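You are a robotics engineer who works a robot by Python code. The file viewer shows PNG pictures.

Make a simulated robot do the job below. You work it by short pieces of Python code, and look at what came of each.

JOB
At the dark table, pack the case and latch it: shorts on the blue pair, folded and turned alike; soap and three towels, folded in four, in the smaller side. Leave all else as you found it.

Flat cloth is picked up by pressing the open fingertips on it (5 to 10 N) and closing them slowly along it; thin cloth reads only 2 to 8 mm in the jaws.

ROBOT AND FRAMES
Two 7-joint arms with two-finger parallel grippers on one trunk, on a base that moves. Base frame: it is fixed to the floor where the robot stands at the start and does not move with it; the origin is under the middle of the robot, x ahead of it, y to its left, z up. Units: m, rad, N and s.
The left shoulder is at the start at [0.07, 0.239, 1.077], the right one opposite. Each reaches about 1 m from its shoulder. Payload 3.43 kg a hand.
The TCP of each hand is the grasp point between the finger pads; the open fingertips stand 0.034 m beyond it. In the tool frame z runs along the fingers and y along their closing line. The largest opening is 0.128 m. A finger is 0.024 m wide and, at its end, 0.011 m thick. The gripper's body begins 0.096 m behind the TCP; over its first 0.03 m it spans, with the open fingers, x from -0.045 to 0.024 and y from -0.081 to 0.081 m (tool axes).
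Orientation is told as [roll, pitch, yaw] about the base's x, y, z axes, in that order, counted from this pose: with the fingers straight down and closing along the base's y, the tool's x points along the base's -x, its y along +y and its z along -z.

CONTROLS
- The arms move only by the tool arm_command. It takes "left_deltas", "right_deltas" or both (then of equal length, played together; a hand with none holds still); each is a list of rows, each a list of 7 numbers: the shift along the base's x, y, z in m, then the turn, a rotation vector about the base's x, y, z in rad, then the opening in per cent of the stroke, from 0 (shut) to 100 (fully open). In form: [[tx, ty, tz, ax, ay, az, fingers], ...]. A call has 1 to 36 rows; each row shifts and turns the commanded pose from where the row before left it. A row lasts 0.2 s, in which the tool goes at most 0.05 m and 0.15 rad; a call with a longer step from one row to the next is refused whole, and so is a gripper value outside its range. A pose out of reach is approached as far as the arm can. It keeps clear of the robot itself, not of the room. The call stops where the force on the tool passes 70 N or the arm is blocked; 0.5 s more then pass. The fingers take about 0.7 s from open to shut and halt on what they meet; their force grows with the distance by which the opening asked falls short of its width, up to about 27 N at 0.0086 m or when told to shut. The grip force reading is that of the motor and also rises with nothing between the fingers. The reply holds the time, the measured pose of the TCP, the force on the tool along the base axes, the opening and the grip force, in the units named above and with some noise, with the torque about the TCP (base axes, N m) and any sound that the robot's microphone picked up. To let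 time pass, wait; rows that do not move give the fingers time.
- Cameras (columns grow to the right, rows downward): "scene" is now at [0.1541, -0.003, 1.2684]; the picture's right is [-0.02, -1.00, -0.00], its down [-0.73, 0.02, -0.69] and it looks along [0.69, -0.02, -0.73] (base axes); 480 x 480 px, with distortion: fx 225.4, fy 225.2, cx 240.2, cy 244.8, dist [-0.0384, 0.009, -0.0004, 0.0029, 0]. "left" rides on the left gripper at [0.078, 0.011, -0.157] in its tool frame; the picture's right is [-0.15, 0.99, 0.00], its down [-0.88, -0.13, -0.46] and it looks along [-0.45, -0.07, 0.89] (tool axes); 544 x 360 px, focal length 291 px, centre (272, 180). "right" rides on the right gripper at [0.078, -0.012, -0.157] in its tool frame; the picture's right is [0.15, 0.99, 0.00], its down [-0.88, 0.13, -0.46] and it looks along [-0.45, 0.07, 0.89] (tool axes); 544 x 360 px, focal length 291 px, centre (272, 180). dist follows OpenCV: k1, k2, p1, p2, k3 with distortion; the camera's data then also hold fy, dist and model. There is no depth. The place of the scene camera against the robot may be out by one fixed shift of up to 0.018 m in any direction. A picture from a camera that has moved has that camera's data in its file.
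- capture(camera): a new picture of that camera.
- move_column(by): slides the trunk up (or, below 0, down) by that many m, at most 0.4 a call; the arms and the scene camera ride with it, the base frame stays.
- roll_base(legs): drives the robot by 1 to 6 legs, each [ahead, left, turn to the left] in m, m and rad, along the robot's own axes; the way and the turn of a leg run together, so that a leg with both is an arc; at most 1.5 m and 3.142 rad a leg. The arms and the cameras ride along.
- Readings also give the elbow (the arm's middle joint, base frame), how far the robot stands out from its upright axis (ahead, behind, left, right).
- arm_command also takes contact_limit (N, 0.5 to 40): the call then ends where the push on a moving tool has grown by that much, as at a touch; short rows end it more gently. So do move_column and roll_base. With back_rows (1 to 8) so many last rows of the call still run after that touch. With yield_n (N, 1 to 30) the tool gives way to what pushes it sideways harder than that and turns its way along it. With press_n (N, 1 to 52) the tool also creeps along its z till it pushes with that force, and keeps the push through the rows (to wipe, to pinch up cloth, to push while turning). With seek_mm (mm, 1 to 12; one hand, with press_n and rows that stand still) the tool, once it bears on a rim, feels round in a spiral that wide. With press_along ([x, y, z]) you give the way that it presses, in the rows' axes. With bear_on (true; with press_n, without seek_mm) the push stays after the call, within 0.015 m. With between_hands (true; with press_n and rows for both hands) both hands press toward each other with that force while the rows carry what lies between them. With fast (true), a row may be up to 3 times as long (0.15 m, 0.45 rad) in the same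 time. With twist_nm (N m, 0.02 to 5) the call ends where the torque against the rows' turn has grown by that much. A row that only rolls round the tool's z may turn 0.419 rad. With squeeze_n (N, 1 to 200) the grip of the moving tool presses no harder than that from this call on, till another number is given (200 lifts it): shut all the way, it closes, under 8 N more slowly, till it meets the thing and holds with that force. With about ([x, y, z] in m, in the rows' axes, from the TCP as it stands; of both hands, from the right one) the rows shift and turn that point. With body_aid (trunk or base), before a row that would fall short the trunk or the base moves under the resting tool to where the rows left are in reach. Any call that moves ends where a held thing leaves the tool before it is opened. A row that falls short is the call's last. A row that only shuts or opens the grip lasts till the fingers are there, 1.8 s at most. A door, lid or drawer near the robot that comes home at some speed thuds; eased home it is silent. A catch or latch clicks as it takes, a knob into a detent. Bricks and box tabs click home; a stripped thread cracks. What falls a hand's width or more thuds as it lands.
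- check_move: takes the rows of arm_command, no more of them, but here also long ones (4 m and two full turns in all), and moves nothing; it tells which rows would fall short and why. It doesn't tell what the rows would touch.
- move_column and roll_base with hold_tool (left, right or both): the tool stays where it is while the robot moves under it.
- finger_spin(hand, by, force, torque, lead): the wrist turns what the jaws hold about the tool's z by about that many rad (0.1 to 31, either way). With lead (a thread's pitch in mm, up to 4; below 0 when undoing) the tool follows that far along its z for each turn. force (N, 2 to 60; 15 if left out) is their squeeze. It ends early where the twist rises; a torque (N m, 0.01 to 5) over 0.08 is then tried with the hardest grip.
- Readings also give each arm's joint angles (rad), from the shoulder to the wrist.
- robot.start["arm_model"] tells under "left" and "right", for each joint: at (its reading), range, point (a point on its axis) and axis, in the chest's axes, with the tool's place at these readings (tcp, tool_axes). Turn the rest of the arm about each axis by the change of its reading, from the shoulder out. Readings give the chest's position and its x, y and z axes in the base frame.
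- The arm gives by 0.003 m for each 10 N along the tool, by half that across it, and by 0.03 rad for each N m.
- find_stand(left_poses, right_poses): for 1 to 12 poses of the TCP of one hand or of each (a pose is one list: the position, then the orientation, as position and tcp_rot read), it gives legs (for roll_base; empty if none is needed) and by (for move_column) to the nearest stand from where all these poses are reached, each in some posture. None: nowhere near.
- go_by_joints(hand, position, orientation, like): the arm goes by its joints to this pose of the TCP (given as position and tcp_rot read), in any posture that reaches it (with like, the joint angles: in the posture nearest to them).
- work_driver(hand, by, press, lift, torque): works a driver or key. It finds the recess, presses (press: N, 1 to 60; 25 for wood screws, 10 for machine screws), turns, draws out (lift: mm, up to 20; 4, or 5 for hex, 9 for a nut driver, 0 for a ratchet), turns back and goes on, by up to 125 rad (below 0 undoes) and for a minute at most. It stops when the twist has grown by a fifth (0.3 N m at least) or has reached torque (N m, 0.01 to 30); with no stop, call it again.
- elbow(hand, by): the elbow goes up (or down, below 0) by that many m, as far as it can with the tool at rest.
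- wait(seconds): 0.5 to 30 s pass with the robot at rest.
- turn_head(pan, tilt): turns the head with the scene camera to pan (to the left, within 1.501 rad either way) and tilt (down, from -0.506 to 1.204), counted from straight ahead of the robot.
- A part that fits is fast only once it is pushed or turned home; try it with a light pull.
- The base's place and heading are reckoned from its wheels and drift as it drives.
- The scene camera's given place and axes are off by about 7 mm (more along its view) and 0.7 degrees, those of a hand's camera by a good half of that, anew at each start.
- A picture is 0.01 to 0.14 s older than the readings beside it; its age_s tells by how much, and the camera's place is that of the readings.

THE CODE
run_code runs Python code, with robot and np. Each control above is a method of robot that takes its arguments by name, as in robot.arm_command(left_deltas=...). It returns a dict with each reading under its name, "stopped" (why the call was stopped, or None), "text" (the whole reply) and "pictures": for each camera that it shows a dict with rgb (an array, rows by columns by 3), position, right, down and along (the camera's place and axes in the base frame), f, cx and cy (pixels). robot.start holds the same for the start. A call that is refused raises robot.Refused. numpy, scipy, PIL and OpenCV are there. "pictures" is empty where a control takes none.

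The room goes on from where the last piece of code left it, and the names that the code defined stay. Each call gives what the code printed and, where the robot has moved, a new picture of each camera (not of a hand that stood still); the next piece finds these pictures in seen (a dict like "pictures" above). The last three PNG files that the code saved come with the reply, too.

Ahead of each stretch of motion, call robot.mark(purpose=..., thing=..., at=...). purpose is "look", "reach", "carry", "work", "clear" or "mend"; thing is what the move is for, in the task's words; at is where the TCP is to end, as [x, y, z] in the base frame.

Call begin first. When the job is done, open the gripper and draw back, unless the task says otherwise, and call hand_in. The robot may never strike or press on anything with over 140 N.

Request:
begin()

```text
The code runs in /workdir/runs/start0.
time_s: 0.0
left_position: [0.7022, 0.171, 1.0299]
left_tcp_rot: [0.0, 0.0, 0.0]
left_ft_force: [0.0, 0.0, 0.0]
left_moment: [0.0, 0.0, 0.0]
left_gripper_width: 0.128
left_grasp_force: 0.2
left_joint angles: [1.929, 0.442, -1.684, 1.26, -1.279, 1.705, -2.32]
left_elbow: [0.447, 0.393, 1.214]
right_position: [0.6503, -0.3156, 1.0051]
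right_tcp_rot: [0.0, 0.002, 0.0]
right_ft_force: [0.0, 0.0, 0.0]
right_moment: [0.0, 0.0, 0.0]
right_gripper_width: 0.128
right_grasp_force: 0.0
right_joint angles: [1.957, 0.773, -1.738, 1.518, -1.306, 1.688, -2.405]
right_elbow: [0.377, -0.516, 1.196]
trunk travel left (down, up): [-0.557, 0.383]
robot x, y, heading: [-0.0016, 0.0018, 0.001]
stands out: [0.76, 0.3, 0.47, 0.6]
chest position: [0.0051, -0.0007, 1.0768]
chest axes: [[1.0, 0.0, -0.0047], [0.0, 1.0, 0.0006], [0.0047, -0.0006, 1.0]]
head pan, tilt: [-0.023, 0.812]
at 0 s; pictures: scene, right, left
```

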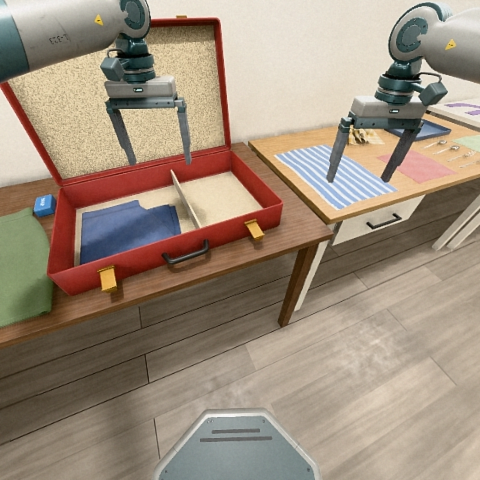

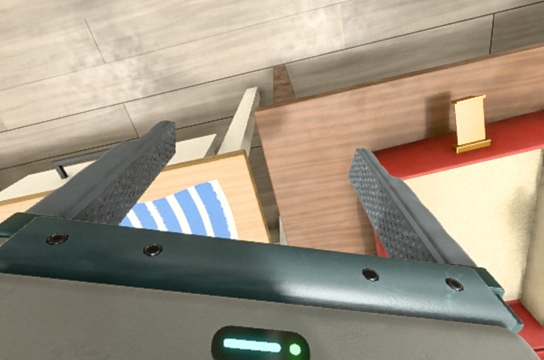

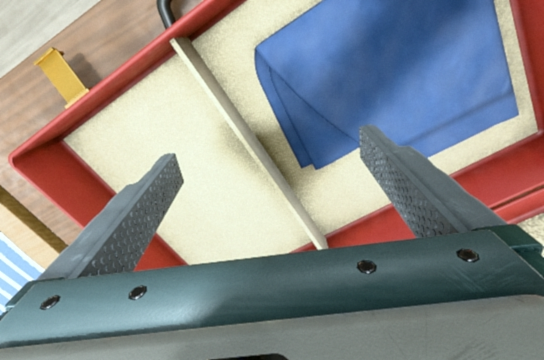

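```python
import numpy as np, cv2
from PIL import Image
print(robot.start.keys())
for k,v in robot.start['pictures'].items():
    print(k,{a:(b if a!='rgb' else b.shape) for a,b in v.items()})
print(robot.start['arm_model'])
def save(p,name,s=2,crop=None):
    im=p['rgb'] if isinstance(p,dict) else p
    if crop: 
        x0,y0,x1,y1=crop; im=im[y0:y1,x0:x1]
    im=cv2.resize(np.ascontiguousarray(im),None,fx=s,fy=s,interpolation=cv2.INTER_CUBIC)
    Image.fromarray(im).save(name)
save(robot.start['pictures']['scene'],'s0.png',2.5)
```

```text
dict_keys(['stopped', 'text', 'time_s', 'left_position', 'left_tcp_rot', 'left_ft_force', 'left_moment', 'left_gripper_width', 'left_grasp_force', 'left_joint angles', 'left_elbow', 'right_position', 'right_tcp_rot', 'right_ft_force', 'right_moment', 'right_gripper_width', 'right_grasp_force', 'right_joint angles', 'right_elbow', 'trunk travel left (down, up)', 'robot x, y, heading', 'stands out', 'chest position', 'chest axes', 'head pan, tilt', 'pictures', 'arm_model'])
scene {'position': array([ 0.1541, -0.003 ,  1.2684]), 'right': array([-2.270e-02, -9.997e-01, -5.000e-04]), 'down': array([-0.728 ,  0.0169, -0.6854]), 'along': array([ 0.6852, -0.0152, -0.7282]), 'f': 225.4, 'cx': 240.2, 'cy': 244.8, 'fy': 225.2, 'dist': array([-0.0384,  0.009 , -0.0004,  0.0029,  0.    ]), 'model': 'radial', 'age_s': 0.054, 'rgb': (480, 480, 3)}
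right {'position': array([ 0.5725, -0.3281,  1.1622]), 'right': array([-1.476e-01,  9.890e-01,  1.000e-04]), 'down': array([0.8807, 0.1314, 0.4552]), 'along': array([ 0.4502,  0.0673, -0.8904]), 'f': 291.2, 'cx': 272.0, 'cy': 180.0, 'age_s': 0.039, 'rgb': (360, 544, 3)}
left {'position': array([0.6245, 0.1823, 1.1865]), 'right': array([ 1.445e-01,  9.895e-01, -8.000e-04]), 'down': array([ 0.8808, -0.1283,  0.4556]), 'along': array([ 0.4508, -0.0665, -0.8901]), 'f': 291.2, 'cx': 272.0, 'cy': 180.0, 'age_s': 0.027, 'rgb': (360, 544, 3)}
{'left': {'at': [1.92824, 0.44209, -1.68424, 1.261, -1.27863, 1.70501, -2.32024], 'range': [[-1.15192, 2.96706], [-0.40143, 2.56563], [-2.56563, 2.56563], [0.03491, 2.51327], [-2.86234, 2.86234], [-2.00713, 2.00713], [-3.00197, 3.00197]], 'point': [[0.0649, 0.1639, 0.0006], [0.0649, 0.2401, 0.0005], [0.1735, 0.2951, 0.0416], [0.4413, 0.3942, 0.1391], [0.5359, 0.3383, 0.1637], [0.6902, 0.1725, 0.1959], [0.6907, 0.1724, 0.1409]], 'axis': [[0.0, -1.0, 0.0006], [-0.3542, 0.0006, 0.9352], [-0.8452, -0.4281, -0.3199], [0.3067, 0.1017, -0.9464], [-0.6745, 0.7247, -0.1407], [0.7314, 0.6819, 0.0059], [-0.009, 0.001, 1.0]], 'slides': [False, False, False, False, False, False, False], 'tcp': [0.6924, 0.1722, -0.0401], 'tool_axes': [[-1.0, -0.0009, -0.009], [-0.0008, 1.0, -0.001], [0.009, -0.001, -1.0]]}, 'right': {'at': [1.95669, 0.77353, -1.738, 1.51774, -1.30463, 1.68756, -2.40471], 'range': [[-1.15192, 2.96706], [-0.40143, 2.56563], [-2.56563, 2.56563], [0.03491, 2.51327], [-2.86234, 2.86234], [-2.00713, 2.00713], [-3.00197, 3.00197]], 'point': [[0.0649, -0.1626, 0.0008], [0.0649, -0.2388, 0.0008], [0.1499, -0.3286, 0.0359], [0.3712, -0.515, 0.1212], [0.4706, -0.4671, 0.1431], [0.6388, -0.3143, 0.1712], [0.6392, -0.3143, 0.1162]], 'axis': [[0.0, -1.0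, 0.0006], [0.3808, -0.0006, -0.9247], [0.6616, -0.6985, 0.2729], [-0.268, 0.1196, 0.956], [0.7345, 0.6675, 0.1224], [-0.672, 0.7405, -0.0059], [0.0084, -0.0004, -1.0]], 'slides': [False, False, False, False, False, False, False], 'tcp': [0.6407, -0.3144, -0.0648], 'tool_axes': [[-1.0, 0.0, -0.0084], [0.0, 1.0, -0.0004], [0.0084, -0.0004, -1.0]]}}
at 0 s; pictures: s0.png
```

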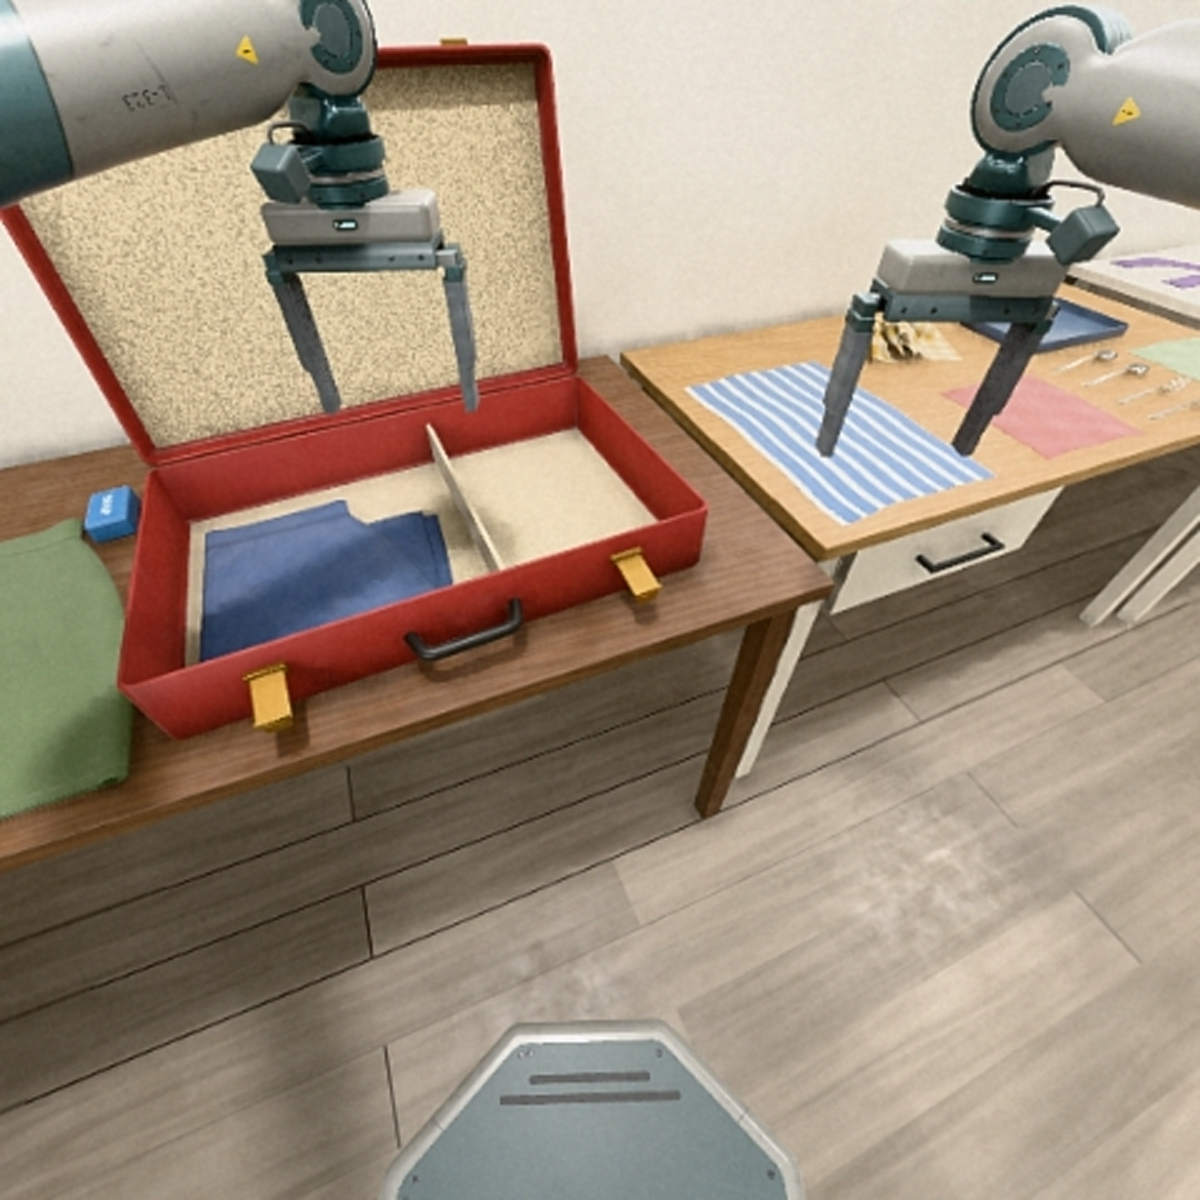

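```python
robot.mark(purpose="look",thing="dark table",at=[0.7022,0.171,1.0299])
S0=robot.start['pictures']['scene']; L0=robot.start['pictures']['left']; R0=robot.start['pictures']['right']
r=robot.turn_head(pan=0.9,tilt=0.75)
print(r['text'])
S1=robot.capture('scene')['pictures']['scene']
save(S1,'s1.png',2.5)
```

```text
time_s: 1.6
left_position: [0.7023, 0.1711, 1.0301]
left_tcp_rot: [0.0, 0.002, 0.0]
left_ft_force: [-0.5, -0.2, 0.2]
left_moment: [0.02, -0.09, -0.01]
left_gripper_width: 0.128
left_grasp_force: 0.2
left_joint angles: [1.929, 0.442, -1.684, 1.258, -1.278, 1.707, -2.321]
left_elbow: [0.447, 0.393, 1.214]
right_position: [0.6505, -0.3152, 1.0049]
right_tcp_rot: [0.002, 0.002, 0.0]
right_ft_force: [-0.1, 0.2, 0.1]
right_moment: [-0.03, -0.02, 0.01]
right_gripper_width: 0.128
right_grasp_force: 0.0
right_joint angles: [1.957, 0.773, -1.738, 1.517, -1.304, 1.688, -2.405]
right_elbow: [0.377, -0.515, 1.196]
trunk travel left (down, up): [-0.557, 0.383]
robot x, y, heading: [-0.0016, 0.0018, 0.001]
stands out: [0.76, 0.3, 0.47, 0.6]
chest position: [0.0051, -0.0006, 1.0768]
chest axes: [[1.0, 0.0, -0.0047], [0.0, 1.0, 0.0006], [0.0047, -0.0006, 1.0]]
head pan, tilt: [0.902, 0.75]
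Traceback (most recent call last):
  File "code2", line 5, in <module>
    S1=robot.capture('scene')['pictures']['scene']
       ~~~~~~~~~~~~~^^^^^^^^^
TypeError: Robot.__getattr__.<locals>.call() takes 0 positional arguments but 1 was given
at 2 s; pictures: scene
```

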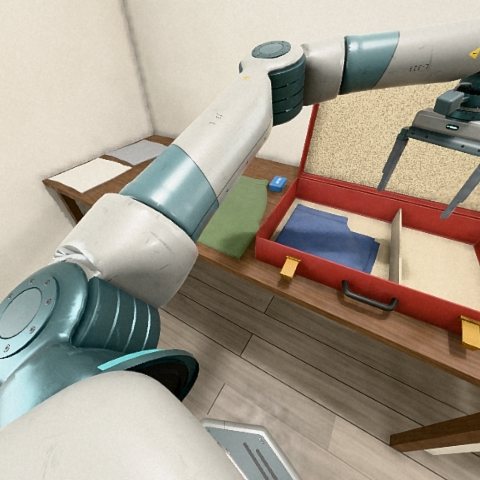

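```python
def cap(c): return robot.capture(camera=c)['pictures'][c]
S1=cap('scene'); save(S1,'s1.png',2.5)
def ray(p,u,v):
    if 'dist' in p:
        K=np.array([[p['f'],0,p['cx']],[0,p.get('fy',p['f']),p['cy']],[0,0,1]])
        xy=cv2.undistortPointsIter(np.array([[[u,v]]],dtype=np.float64),K,np.array(p['dist']),None,None,(3,50,1e-9))[0,0]
    else: xy=np.array([(u-p['cx'])/p['f'],(v-p['cy'])/p['f']])
    d=xy[0]*np.array(p['right'])+xy[1]*np.array(p['down'])+np.array(p['along'])
    return np.array(p['position']),d/np.linalg.norm(d)
def onz(p,u,v,z):
    o,d=ray(p,u,v); return o+d*(z-o[2])/d[2]
def proj(p,P):
    P=np.atleast_2d(np.array(P,float))-np.array(p['position'])
    x=P@np.array(p['right']);y=P@np.array(p['down']);z=P@np.array(p['along'])
    x=x/z;y=y/z
    if 'dist' in p:
        k1,k2,p1,p2,k3=p['dist'];r2=x*x+y*y;g=1+k1*r2+k2*r2**2+k3*r2**3
        x,y=x*g+2*p1*x*y+p2*(r2+2*x*x),y*g+p1*(r2+2*y*y)+2*p2*x*y
    return np.stack([p['f']*x+p['cx'],p.get('fy',p['f'])*y+p['cy']],-1)
def tri(*obs):
    A=np.zeros((3,3));b=np.zeros(3);rs=[]
    for p,u,v in obs:
        o,d=ray(p,u,v);M=np.eye(3)-np.outer(d,d);A+=M;b+=M@o;rs.append((o,M))
    X=np.linalg.solve(A,b)
    return X,[round(float(np.linalg.norm(M@(X-o))),4) for o,M in rs]
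np.set_printoptions(precision=4,suppress=True)
print('table corner',tri((S0,332,234),(R0,255,110)))
print('case FR rim',tri((S0,282.5,201.5),(L0,10,158)))
print('div front',tri((S0,199.5,227),(L0,173,40)))
print('div back',tri((S0,171,169.5),(L0,324,248)))
print('leg',onz(S0,283,326,0))
for z in (0.7,0.72,0.75):
  print(z,onz(S0,332,234,z),onz(S0,0,343,z),onz(S0,243,142,z),onz(S0,0,188,z),onz(S1,42,181,z),onz(S1,155,135,z))
```

```text
table corner (array([ 0.6819, -0.3294,  0.7449]), [0.01, 0.01])
case FR rim (array([ 0.7117, -0.144 ,  0.8655]), [0.0021, 0.0021])
div front (array([0.6144, 0.0899, 0.8589]), [0.0088, 0.0088])
div back (array([0.8847, 0.2175, 0.8838]), [0.005, 0.005])
leg [ 0.6955 -0.262   0.    ]
0.7 [ 0.7351 -0.3497  0.7   ] [0.3607 0.6039 0.7   ] [ 1.5571 -0.051   0.7   ] [1.0898 1.1338 0.7   ] [-0.0527  1.6729  0.7   ] [0.7619 2.0041 0.7   ]
0.72 [ 0.7147 -0.3375  0.72  ] [0.3534 0.5825 0.72  ] [ 1.5077 -0.0493  0.72  ] [1.0568 1.0938 0.72  ] [-0.0467  1.6174  0.72  ] [0.7395 1.9371 0.72  ]
0.75 [ 0.684  -0.3192  0.75  ] [0.3425 0.5505 0.75  ] [ 1.4336 -0.0467  0.75  ] [1.0074 1.0338 0.75  ] [-0.0378  1.5342  0.75  ] [0.706  1.8366 0.75  ]
at 2 s; pictures: s1.png
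```

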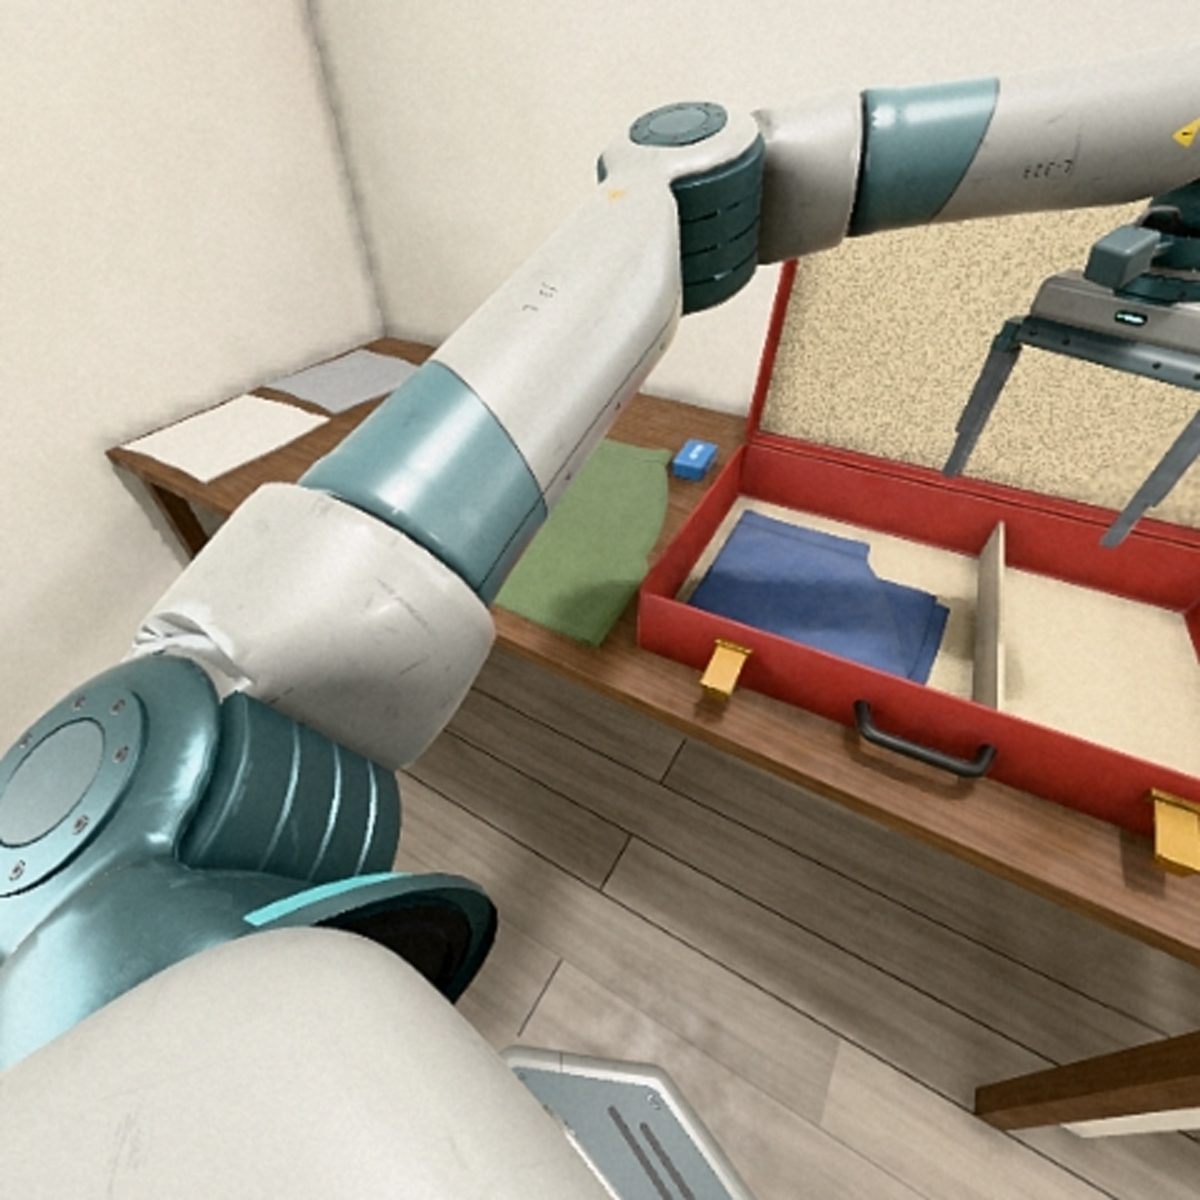

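```python
TH=0.371; TO=np.array([0.684,-0.319,0.])
RT=np.array([[np.cos(TH),-np.sin(TH),0],[np.sin(TH),np.cos(TH),0],[0,0,1]])
def toT(P): return (np.array(P,float)-TO)@RT
def toB(P): return np.array(P,float)@RT.T+TO
last=r
def leg_to(a,b,h=0.,st=None):
    st=st or last
    x,y,th=st['robot x, y, heading']
    g=toB([a,b,0])[:2]; dth=TH+h-th
    d=g-np.array([x,y]); d=np.array([[np.cos(th),np.sin(th)],[-np.sin(th),np.cos(th)]])@d
    if abs(dth)>1e-4:
        V=np.array([[np.sin(dth),-(1-np.cos(dth))],[1-np.cos(dth),np.sin(dth)]])/dth
        d=np.linalg.solve(V,d)
    return [float(d[0]),float(d[1]),float(dth)]
lg=leg_to(-0.42,1.15); print(lg)
robot.mark(purpose="reach",thing="shorts",at=toB([0.28,1.32,1.18]).tolist())
last=robot.move_column(by=0.15)
last=robot.roll_base(legs=[lg]); print(last['text'])
last=robot.turn_head(pan=0.0,tilt=0.85)
print(toT([*last['robot x, y, heading'][:2],0]))
S2=cap('scene'); save(S2,'s2.png',2.5)
```

```text
[-0.009979266478544137, 0.6145643648618602, 0.37]
time_s: 8.0
left_position: [0.4688, 1.0206, 1.18]
left_tcp_rot: [0.0, 0.002, 0.374]
left_ft_force: [0.1, 0.5, -0.1]
left_moment: [-0.08, 0.06, 0.0]
left_gripper_width: 0.128
left_grasp_force: 0.0
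left_joint angles: [1.929, 0.443, -1.682, 1.262, -1.279, 1.707, -2.32]
left_elbow: [0.15, 1.134, 1.364]
right_position: [0.5974, 0.5481, 1.1553]
right_tcp_rot: [0.002, 0.002, 0.372]
right_ft_force: [-0.1, 0.0, 0.7]
right_moment: [0.0, 0.0, 0.01]
right_gripper_width: 0.128
right_grasp_force: 0.0
right_joint angles: [1.958, 0.775, -1.738, 1.518, -1.304, 1.688, -2.405]
right_elbow: [0.415, 0.261, 1.346]
trunk travel left (down, up): [-0.707, 0.233]
robot x, y, heading: [-0.1222, 0.6093, 0.365]
stands out: [0.76, 0.3, 0.47, 0.6]
chest position: [-0.1177, 0.6073, 1.2266]
chest axes: [[0.9316, 0.3634, -0.0047], [-0.3634, 0.9316, 0.0001], [0.0044, 0.0016, 1.0]]
head pan, tilt: [0.902, 0.75]
[-0.4148  1.1574  0.    ]
at 10 s; pictures: scene, right, left, s2.png
```

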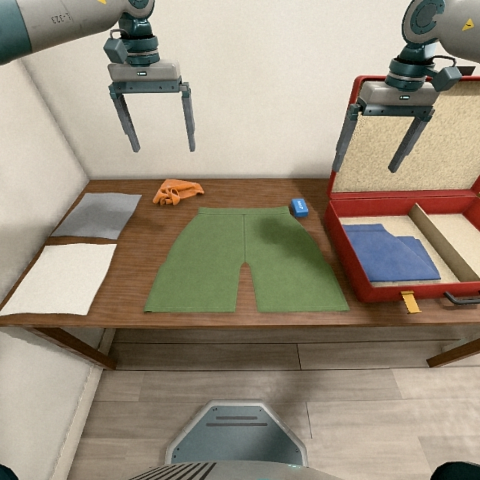

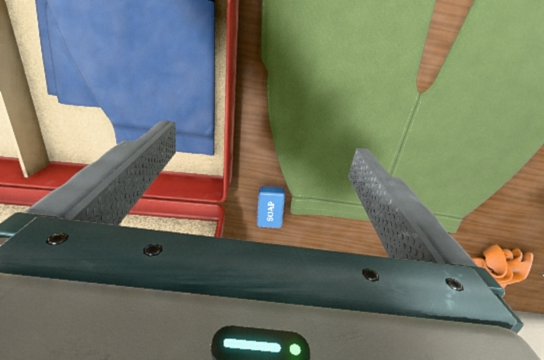

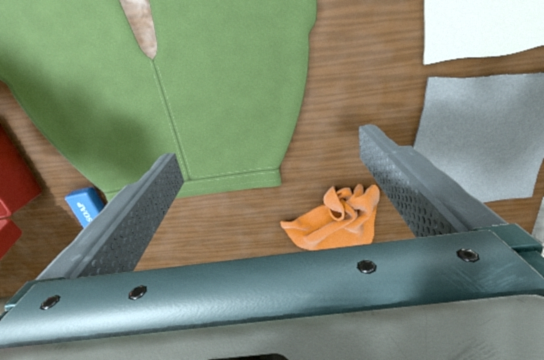

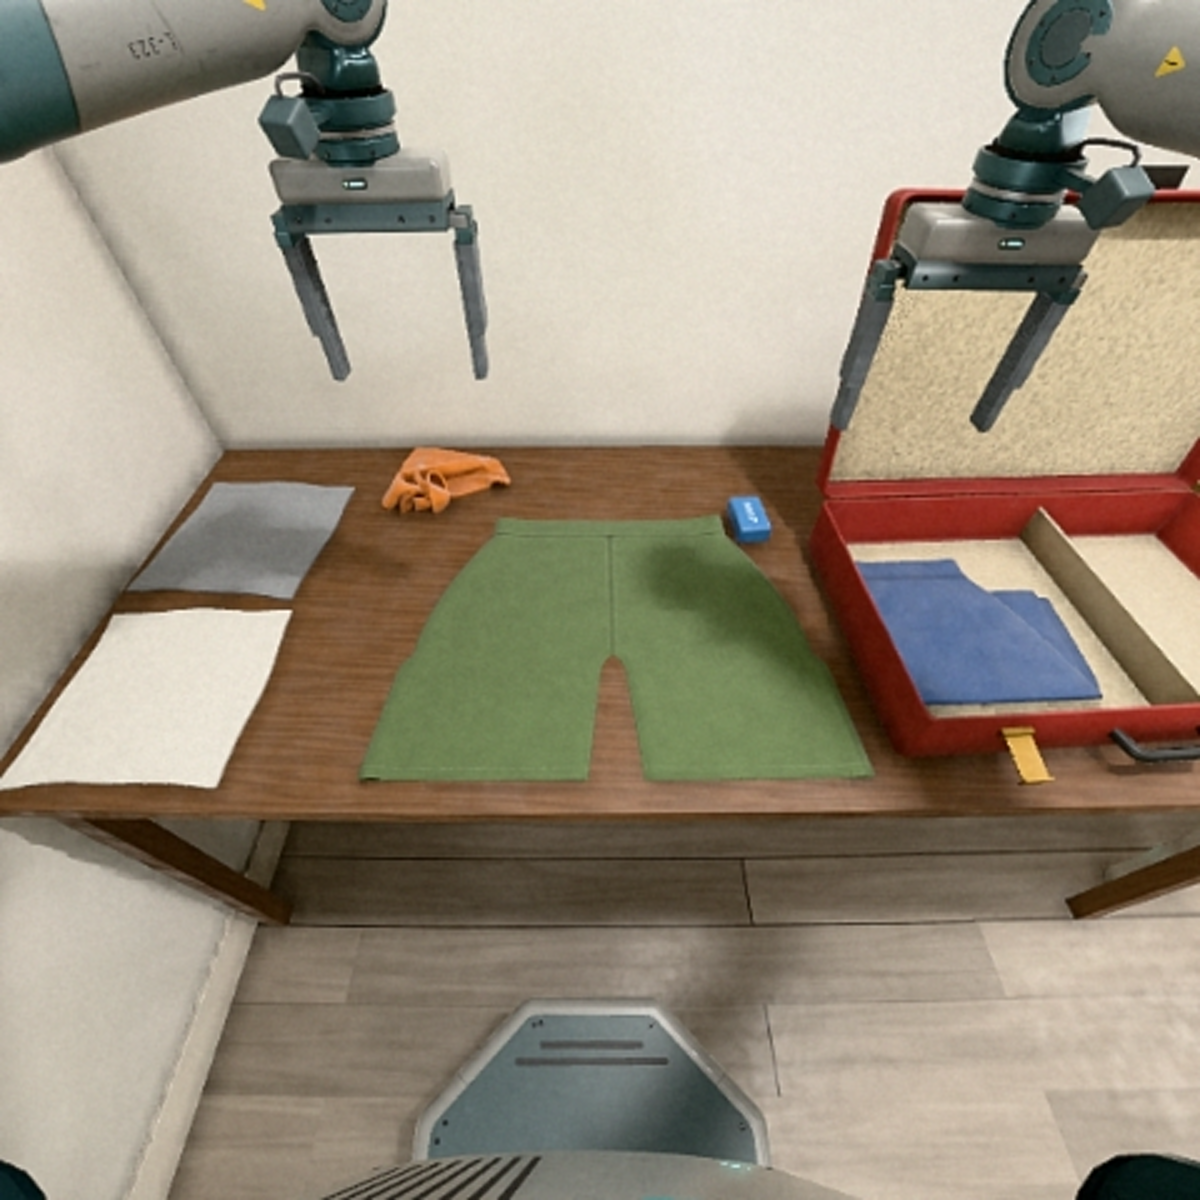

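```python
L2=cap('left');R2=cap('right')
def top(p,a0,a1,b0,b1,z=0.752,res=0.001,grid=0.05):
    A=np.arange(a1,a0,-res);B=np.arange(b1,b0,-res)
    BB,AA=np.meshgrid(B,A)
    P=toB(np.stack([AA.ravel(),BB.ravel(),np.full(AA.size,z)],-1))
    uv=proj(p,P).reshape(*AA.shape,2).astype(np.float32)
    dep=((P-p['position'])@p['along']).reshape(AA.shape)
    uv[dep<0.02]=-10
    im=cv2.remap(np.ascontiguousarray(p['rgb']),uv[...,0],uv[...,1],cv2.INTER_CUBIC)
    if grid:
        for a in np.arange(np.ceil(a0/grid)*grid,a1,grid):
            y=int(round((a1-a)/res))
            cv2.putText(im,f'{a:.2f}',(2,y+4),0,0.4,(255,255,0),1)
            for b in np.arange(np.ceil(b0/grid)*grid,b1,grid):
                x=int(round((b1-b)/res)); cv2.drawMarker(im,(x,y),(255,0,255),cv2.MARKER_CROSS,5,1)
        for b in np.arange(np.ceil(b0/grid)*grid,b1,grid):
            x=int(round((b1-b)/res)); cv2.putText(im,f'{b:.2f}',(x-14,12),0,0.4,(255,255,0),1)
    return im
def sv(im,n): Image.fromarray(im).save(n)
sv(top(S2,-0.05,0.85,0.1,2.05,res=0.00125,grid=0.1),'t1.png')
ims=[top(p,0.08,0.55,0.35,0.85,z=0.765,res=0.0008) for p in (L0,R2,S0,S2)]
sv(np.vstack([np.hstack(ims[:2]),np.hstack(ims[2:])]),'t2.png')
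save(L0,'l0.png',3.5,(230,0,544,200))
```

```text
at 10 s; pictures: t1.png, t2.png, l0.png
```

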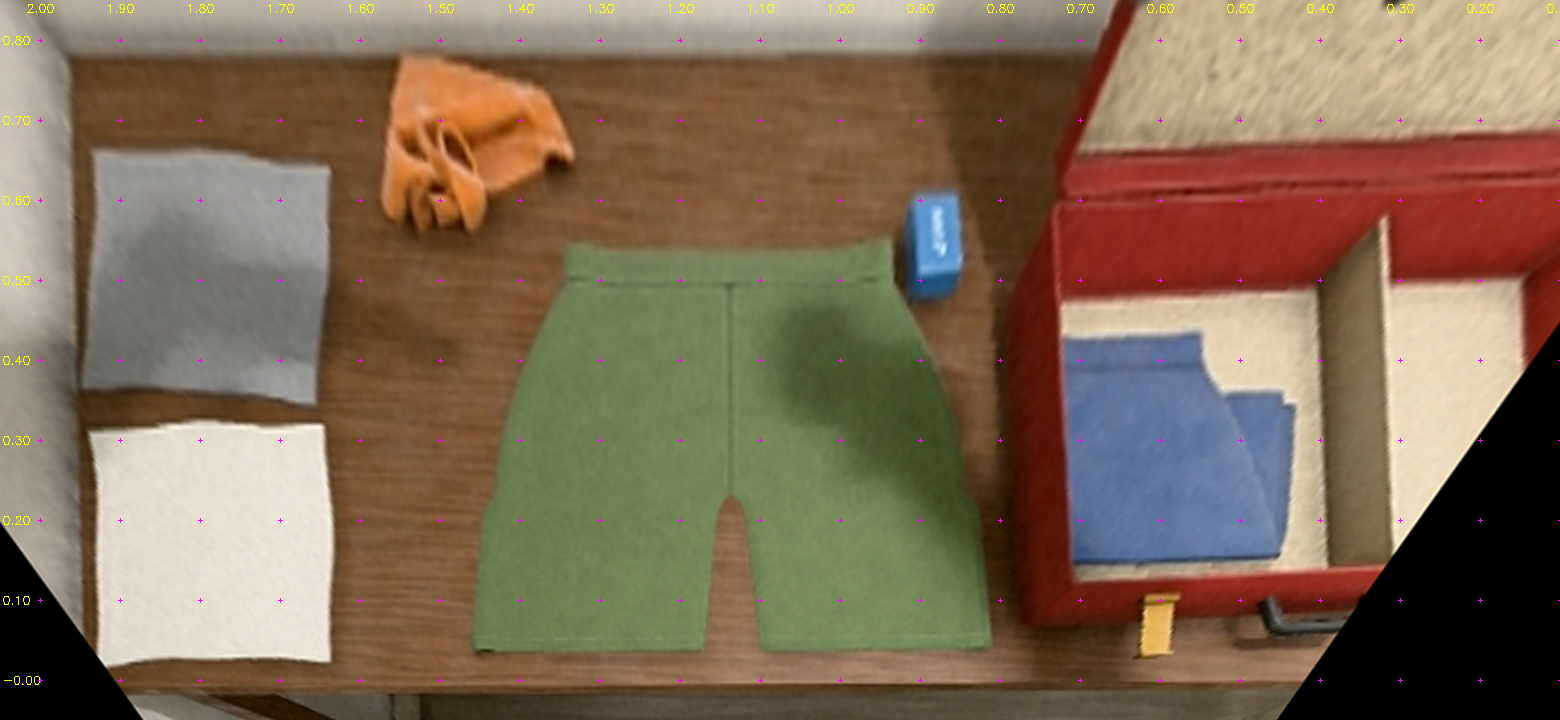

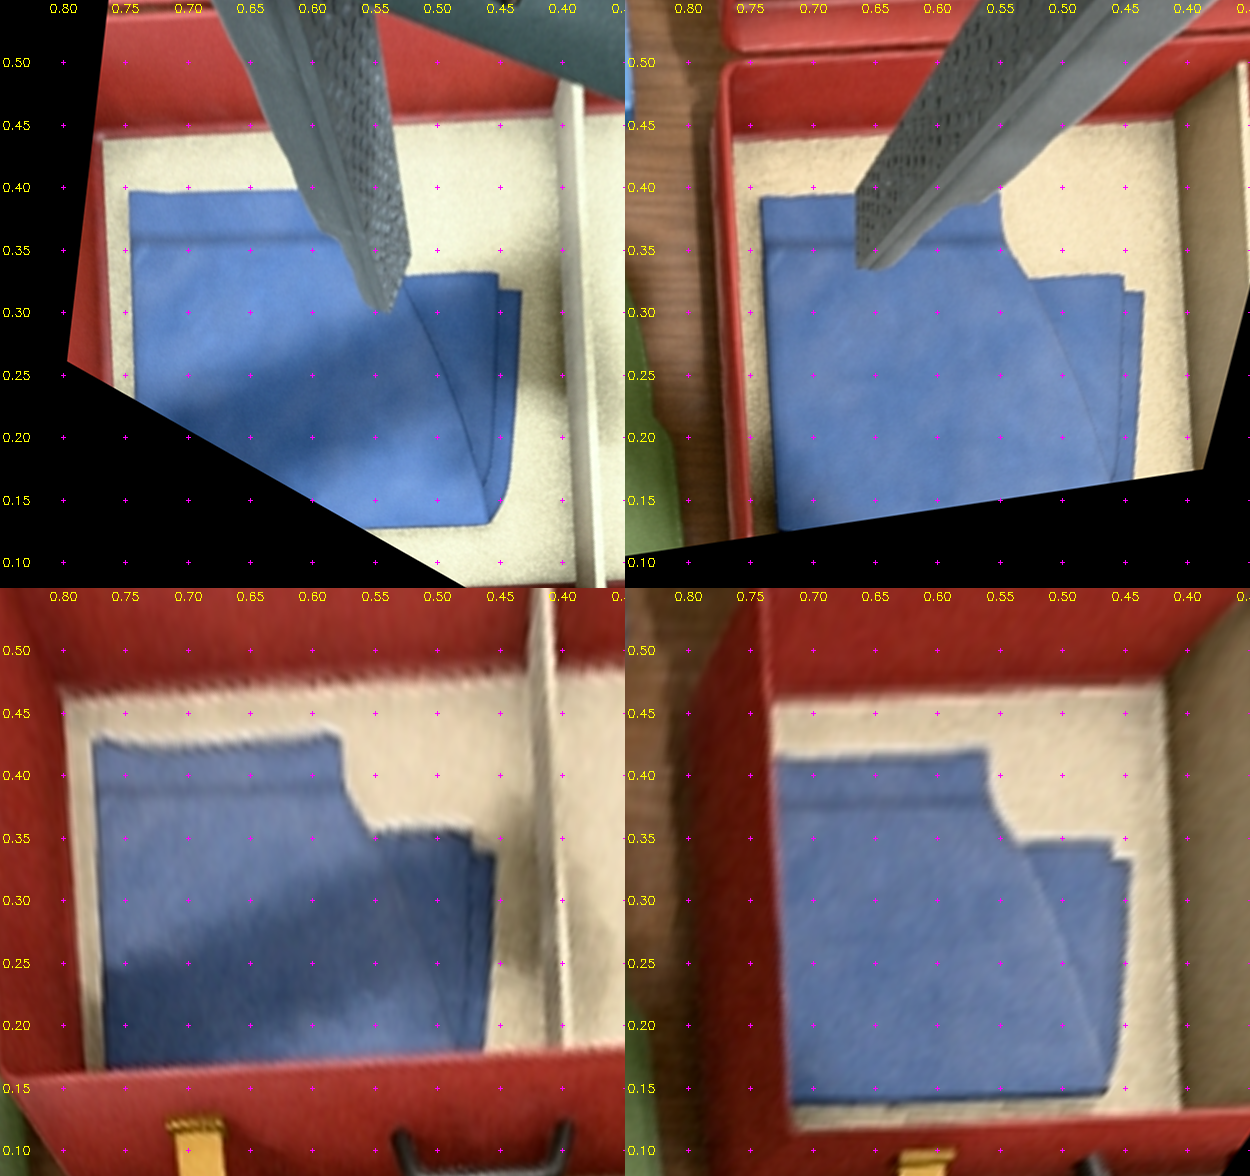

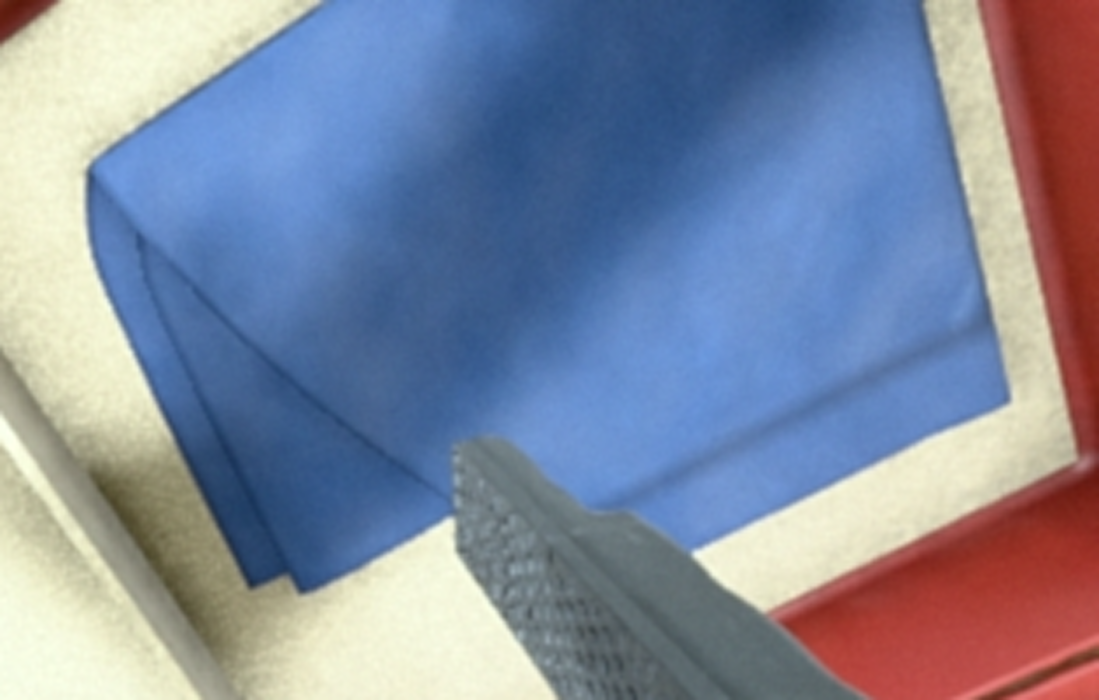

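```python
import time
def zoom(p,pts,r=20,s=8,name='z.png',cols=4):
    tiles=[]
    for i,q in enumerate(pts):
        pp,u,v=(p,*q) if len(q)==2 else q
        M=np.array([[s,0,(r-u)*s],[0,s,(r-v)*s]],float)
        t=cv2.warpAffine(np.ascontiguousarray(pp['rgb']),M,(2*r*s,2*r*s),flags=cv2.INTER_CUBIC)
        for k in range(-r,r+1,5):
            cv2.line(t,((r+k)*s,0),((r+k)*s,6 if k%10 else 12),(255,255,0),1);cv2.line(t,(0,(r+k)*s),(6 if k%10 else 12,(r+k)*s),(255,255,0),1)
        cv2.drawMarker(t,(r*s,r*s),(255,0,255),cv2.MARKER_CROSS,10,1)
        cv2.putText(t,f'{i}:{u:.1f},{v:.1f}',(15,2*r*s-8),0,0.5,(255,255,0),1)
        tiles.append(t)
    while len(tiles)%cols: tiles.append(np.zeros_like(tiles[0]))
    sv(np.vstack([np.hstack(tiles[i:i+cols]) for i in range(0,len(tiles),cols)]),name)
zoom(None,[(L2,152,59),(R2,421,93),(S2,245,262),(L2,281,185),(R2,459,232),(S2,199,207),(R2,290,214),(S2,288,206),(L2,428,77),(S2,117,239),(L2,424,64),(S2,117,244)])
save(L2,'l2.png',2.2);save(R2,'r2.png',2.2)
```

```text
at 10 s; pictures: z.png, l2.png, r2.png
```

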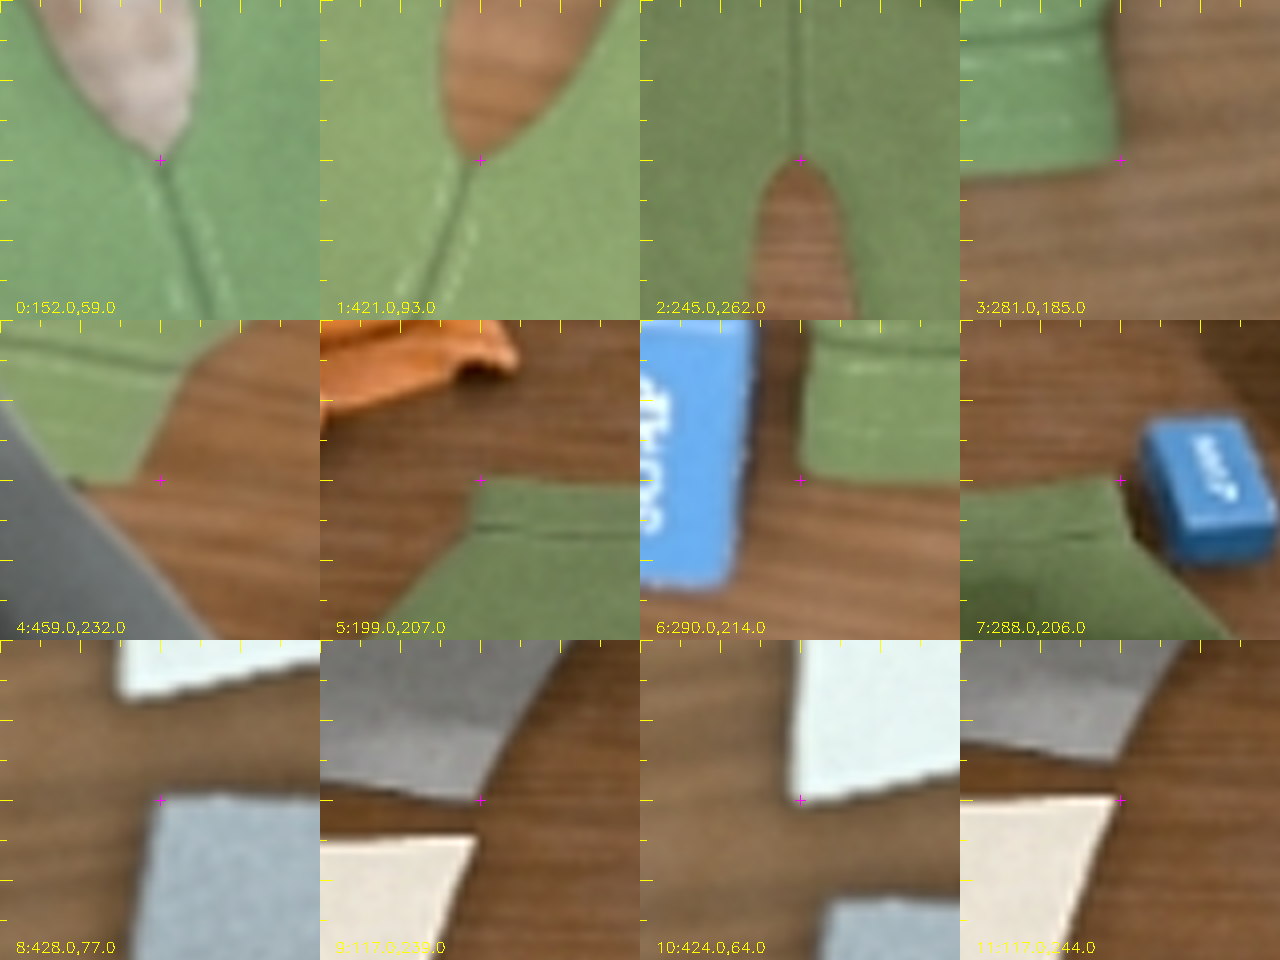

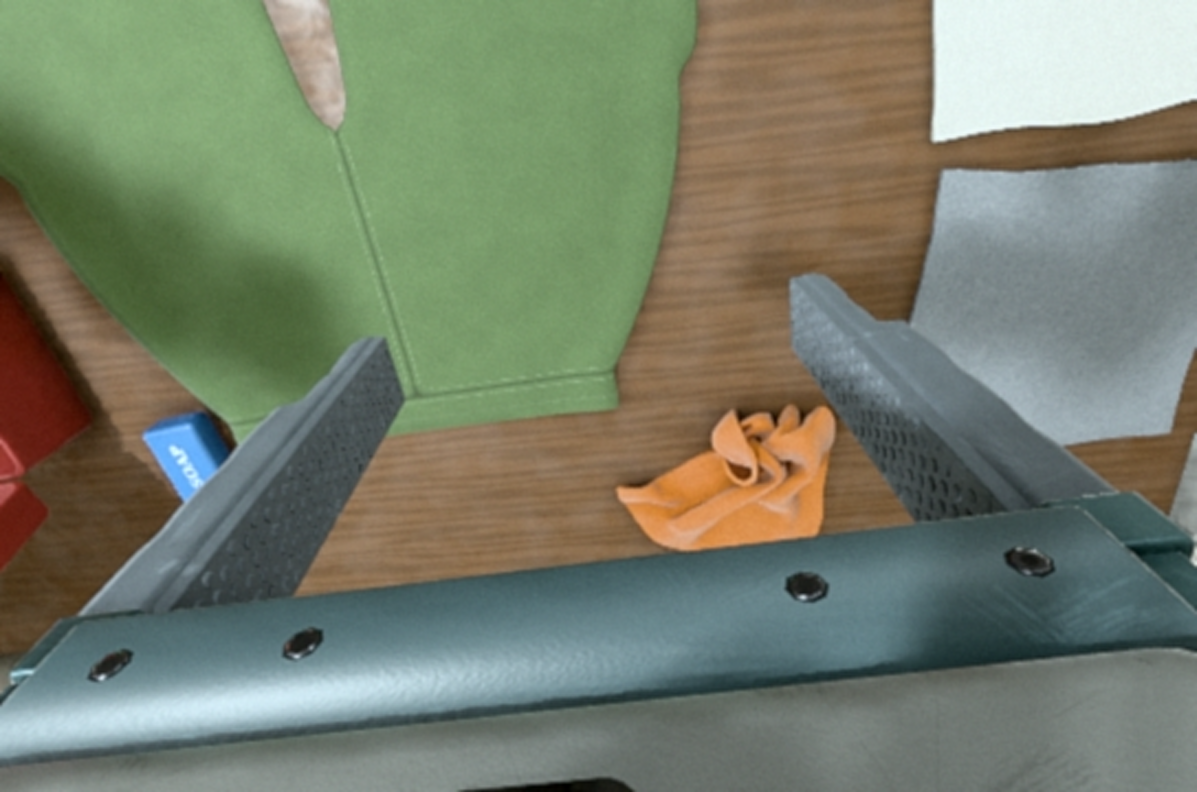

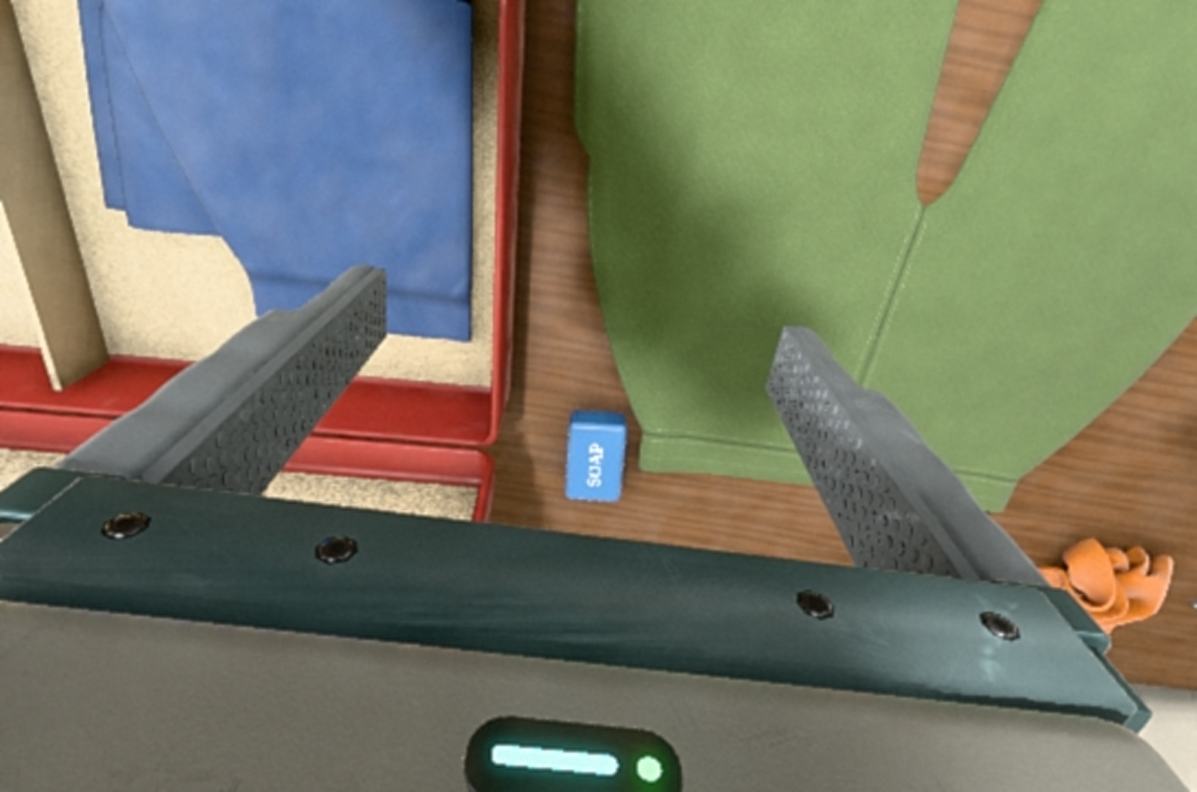

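```python
for n,o in dict(crotch=[(L2,152,59),(R2,419.7,93)],wl=[(L2,281,185.2),(R2,455.3,232.3)],soap=[(L2,65,198),(R2,259.5,193)]).items():
    X,e=tri(*o);print(n,toT(X),e)
print('crotch S',toT(onz(S2,244.7,261.6,.755)),'wl S',toT(onz(S2,198.6,206.8,.755)),'wr S',toT(onz(S2,287.2,205.5,.755)),'wr R',toT(onz(R2,290,213,.755)))
print('grey',toT(onz(L2,427.7,76.4,.755)),toT(onz(S2,116.3,239,.755)),'white',toT(onz(L2,423,64.3,.755)),toT(onz(S2,116.5,243.5,.755)))
# fingertips in the scene camera
from scipy.spatial.transform import Rotation as Ro
R00=np.diag([-1.,1,-1])
def Rtool(st,h): return Ro.from_euler('xyz',st[h+'_tcp_rot']).as_matrix()@R00
def tips(st,h):
    R=Rtool(st,h);p=np.array(st[h+'_position']);w=st[h+'_gripper_width']
    return [p+R@np.array([0,s*(w/2+0.0055),0.034]) for s in (1,-1)]
pts=[(S2,*proj(S2,t)[0]) for h in ('left','right') for t in tips(last,h)]
pts+=[(L2,*proj(L2,t)[0]) for t in tips(last,'left')]+[(R2,*proj(R2,t)[0]) for t in tips(last,'right')]
zoom(None,pts)
```

```text
crotch [0.218  1.112  0.7583] [0.0029, 0.0029]
wl [0.5095 1.3132 0.7618] [0.0039, 0.0039]
soap [0.4589 0.8447 0.7876] [0.0047, 0.0047]
crotch S [0.2291 1.1368 0.755 ] wl S [0.5414 1.3433 0.755 ] wr S [0.5495 0.9375 0.755 ] wr R [0.5136 0.9217 0.755 ]
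grey [0.3255 1.6182 0.755 ] [0.3421 1.6536 0.755 ] white [0.3022 1.6075 0.755 ] [0.3179 1.6439 0.755 ]
at 10 s; pictures: z.png
```

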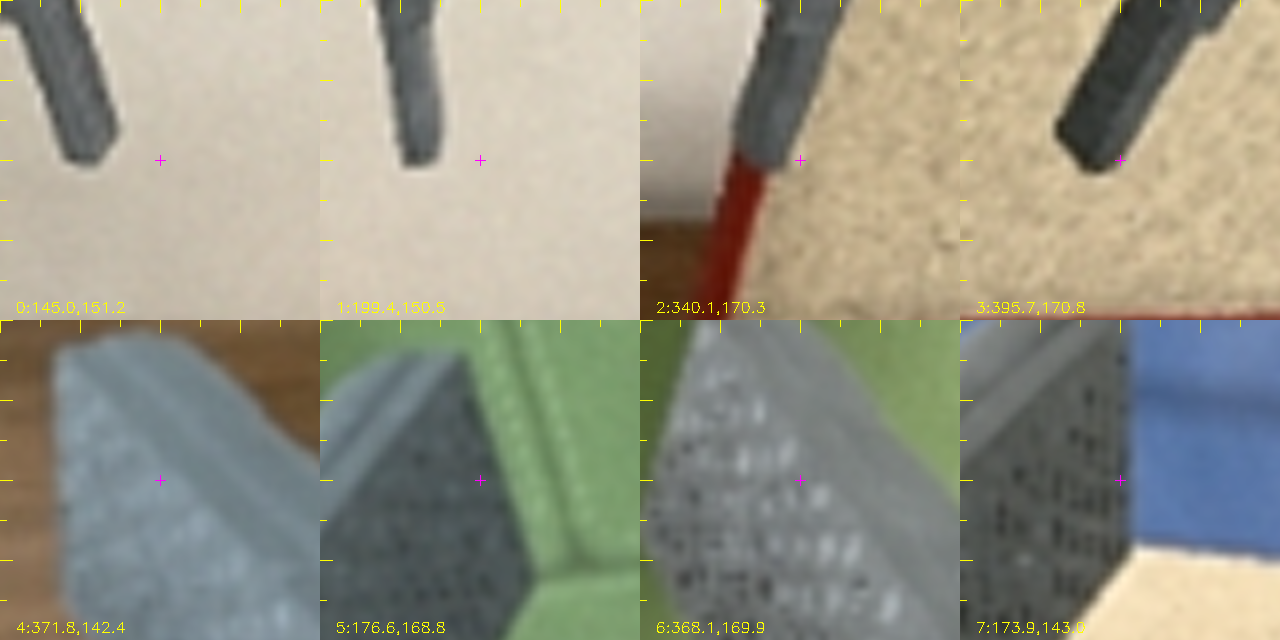

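```python
from scipy.optimize import least_squares
st0=robot.start; st1=r; st2=last
def corr(p,x):
    Rc=np.stack([p['right'],p['down'],p['along']],1)
    Rn=Rc@Ro.from_rotvec(x[3:6]).as_matrix()
    q=dict(p);q['position']=np.array(p['position'])+Rc@x[:3];q['right'],q['down'],q['along']=Rn.T
    return q
def toolpt(st,h,v): return np.array(st[h+'_position'])+Rtool(st,h)@np.array(v)
known=[] # cam,pic,X,uv,sigma
tl=tips(st2,'left');tr=tips(st2,'right')
for X,uv in zip(tl+tr,[(136.7,149.3),(192.1,148.8),(335.1,169),(391.4,169.5)]): known.append(('scene',S2,X,uv,1.0))
known+=[('left',L2,toolpt(st2,'left',[0,.064,.034]),(359.2,141.5),2.5),('left',L2,toolpt(st2,'left',[0,-.064,.034]),(179.3,167),2.5),
        ('right',R2,toolpt(st2,'right',[0,.064,.034]),(352.5,162.3),2.5),('right',R2,toolpt(st2,'right',[0,-.064,.034]),(175.1,136.7),2.5)]
for k in known[4:]: print(proj(k[1],k[2]),k[3])
zoom(None,[(S0,282.5,201.5),(L0,10,158),(S0,199.5,227),(L0,173,40),(S0,171,169.5),(L0,324,248),(S0,82,213),(L0,519,114),(S0,175,206),(L0,302,167),(S0,332,234),(R0,255,110),(S2,419,239),(R2,48,95),(S2,416,203),(R2,26,177)])
```

```text
[[363.7181 143.5052]] (359.2, 141.5)
[[184.0099 167.8145]] (179.3, 167)
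[[360.7718 168.9211]] (352.5, 162.3)
[[181.8813 144.1016]] (175.1, 136.7)
at 10 s; pictures: z.png
```

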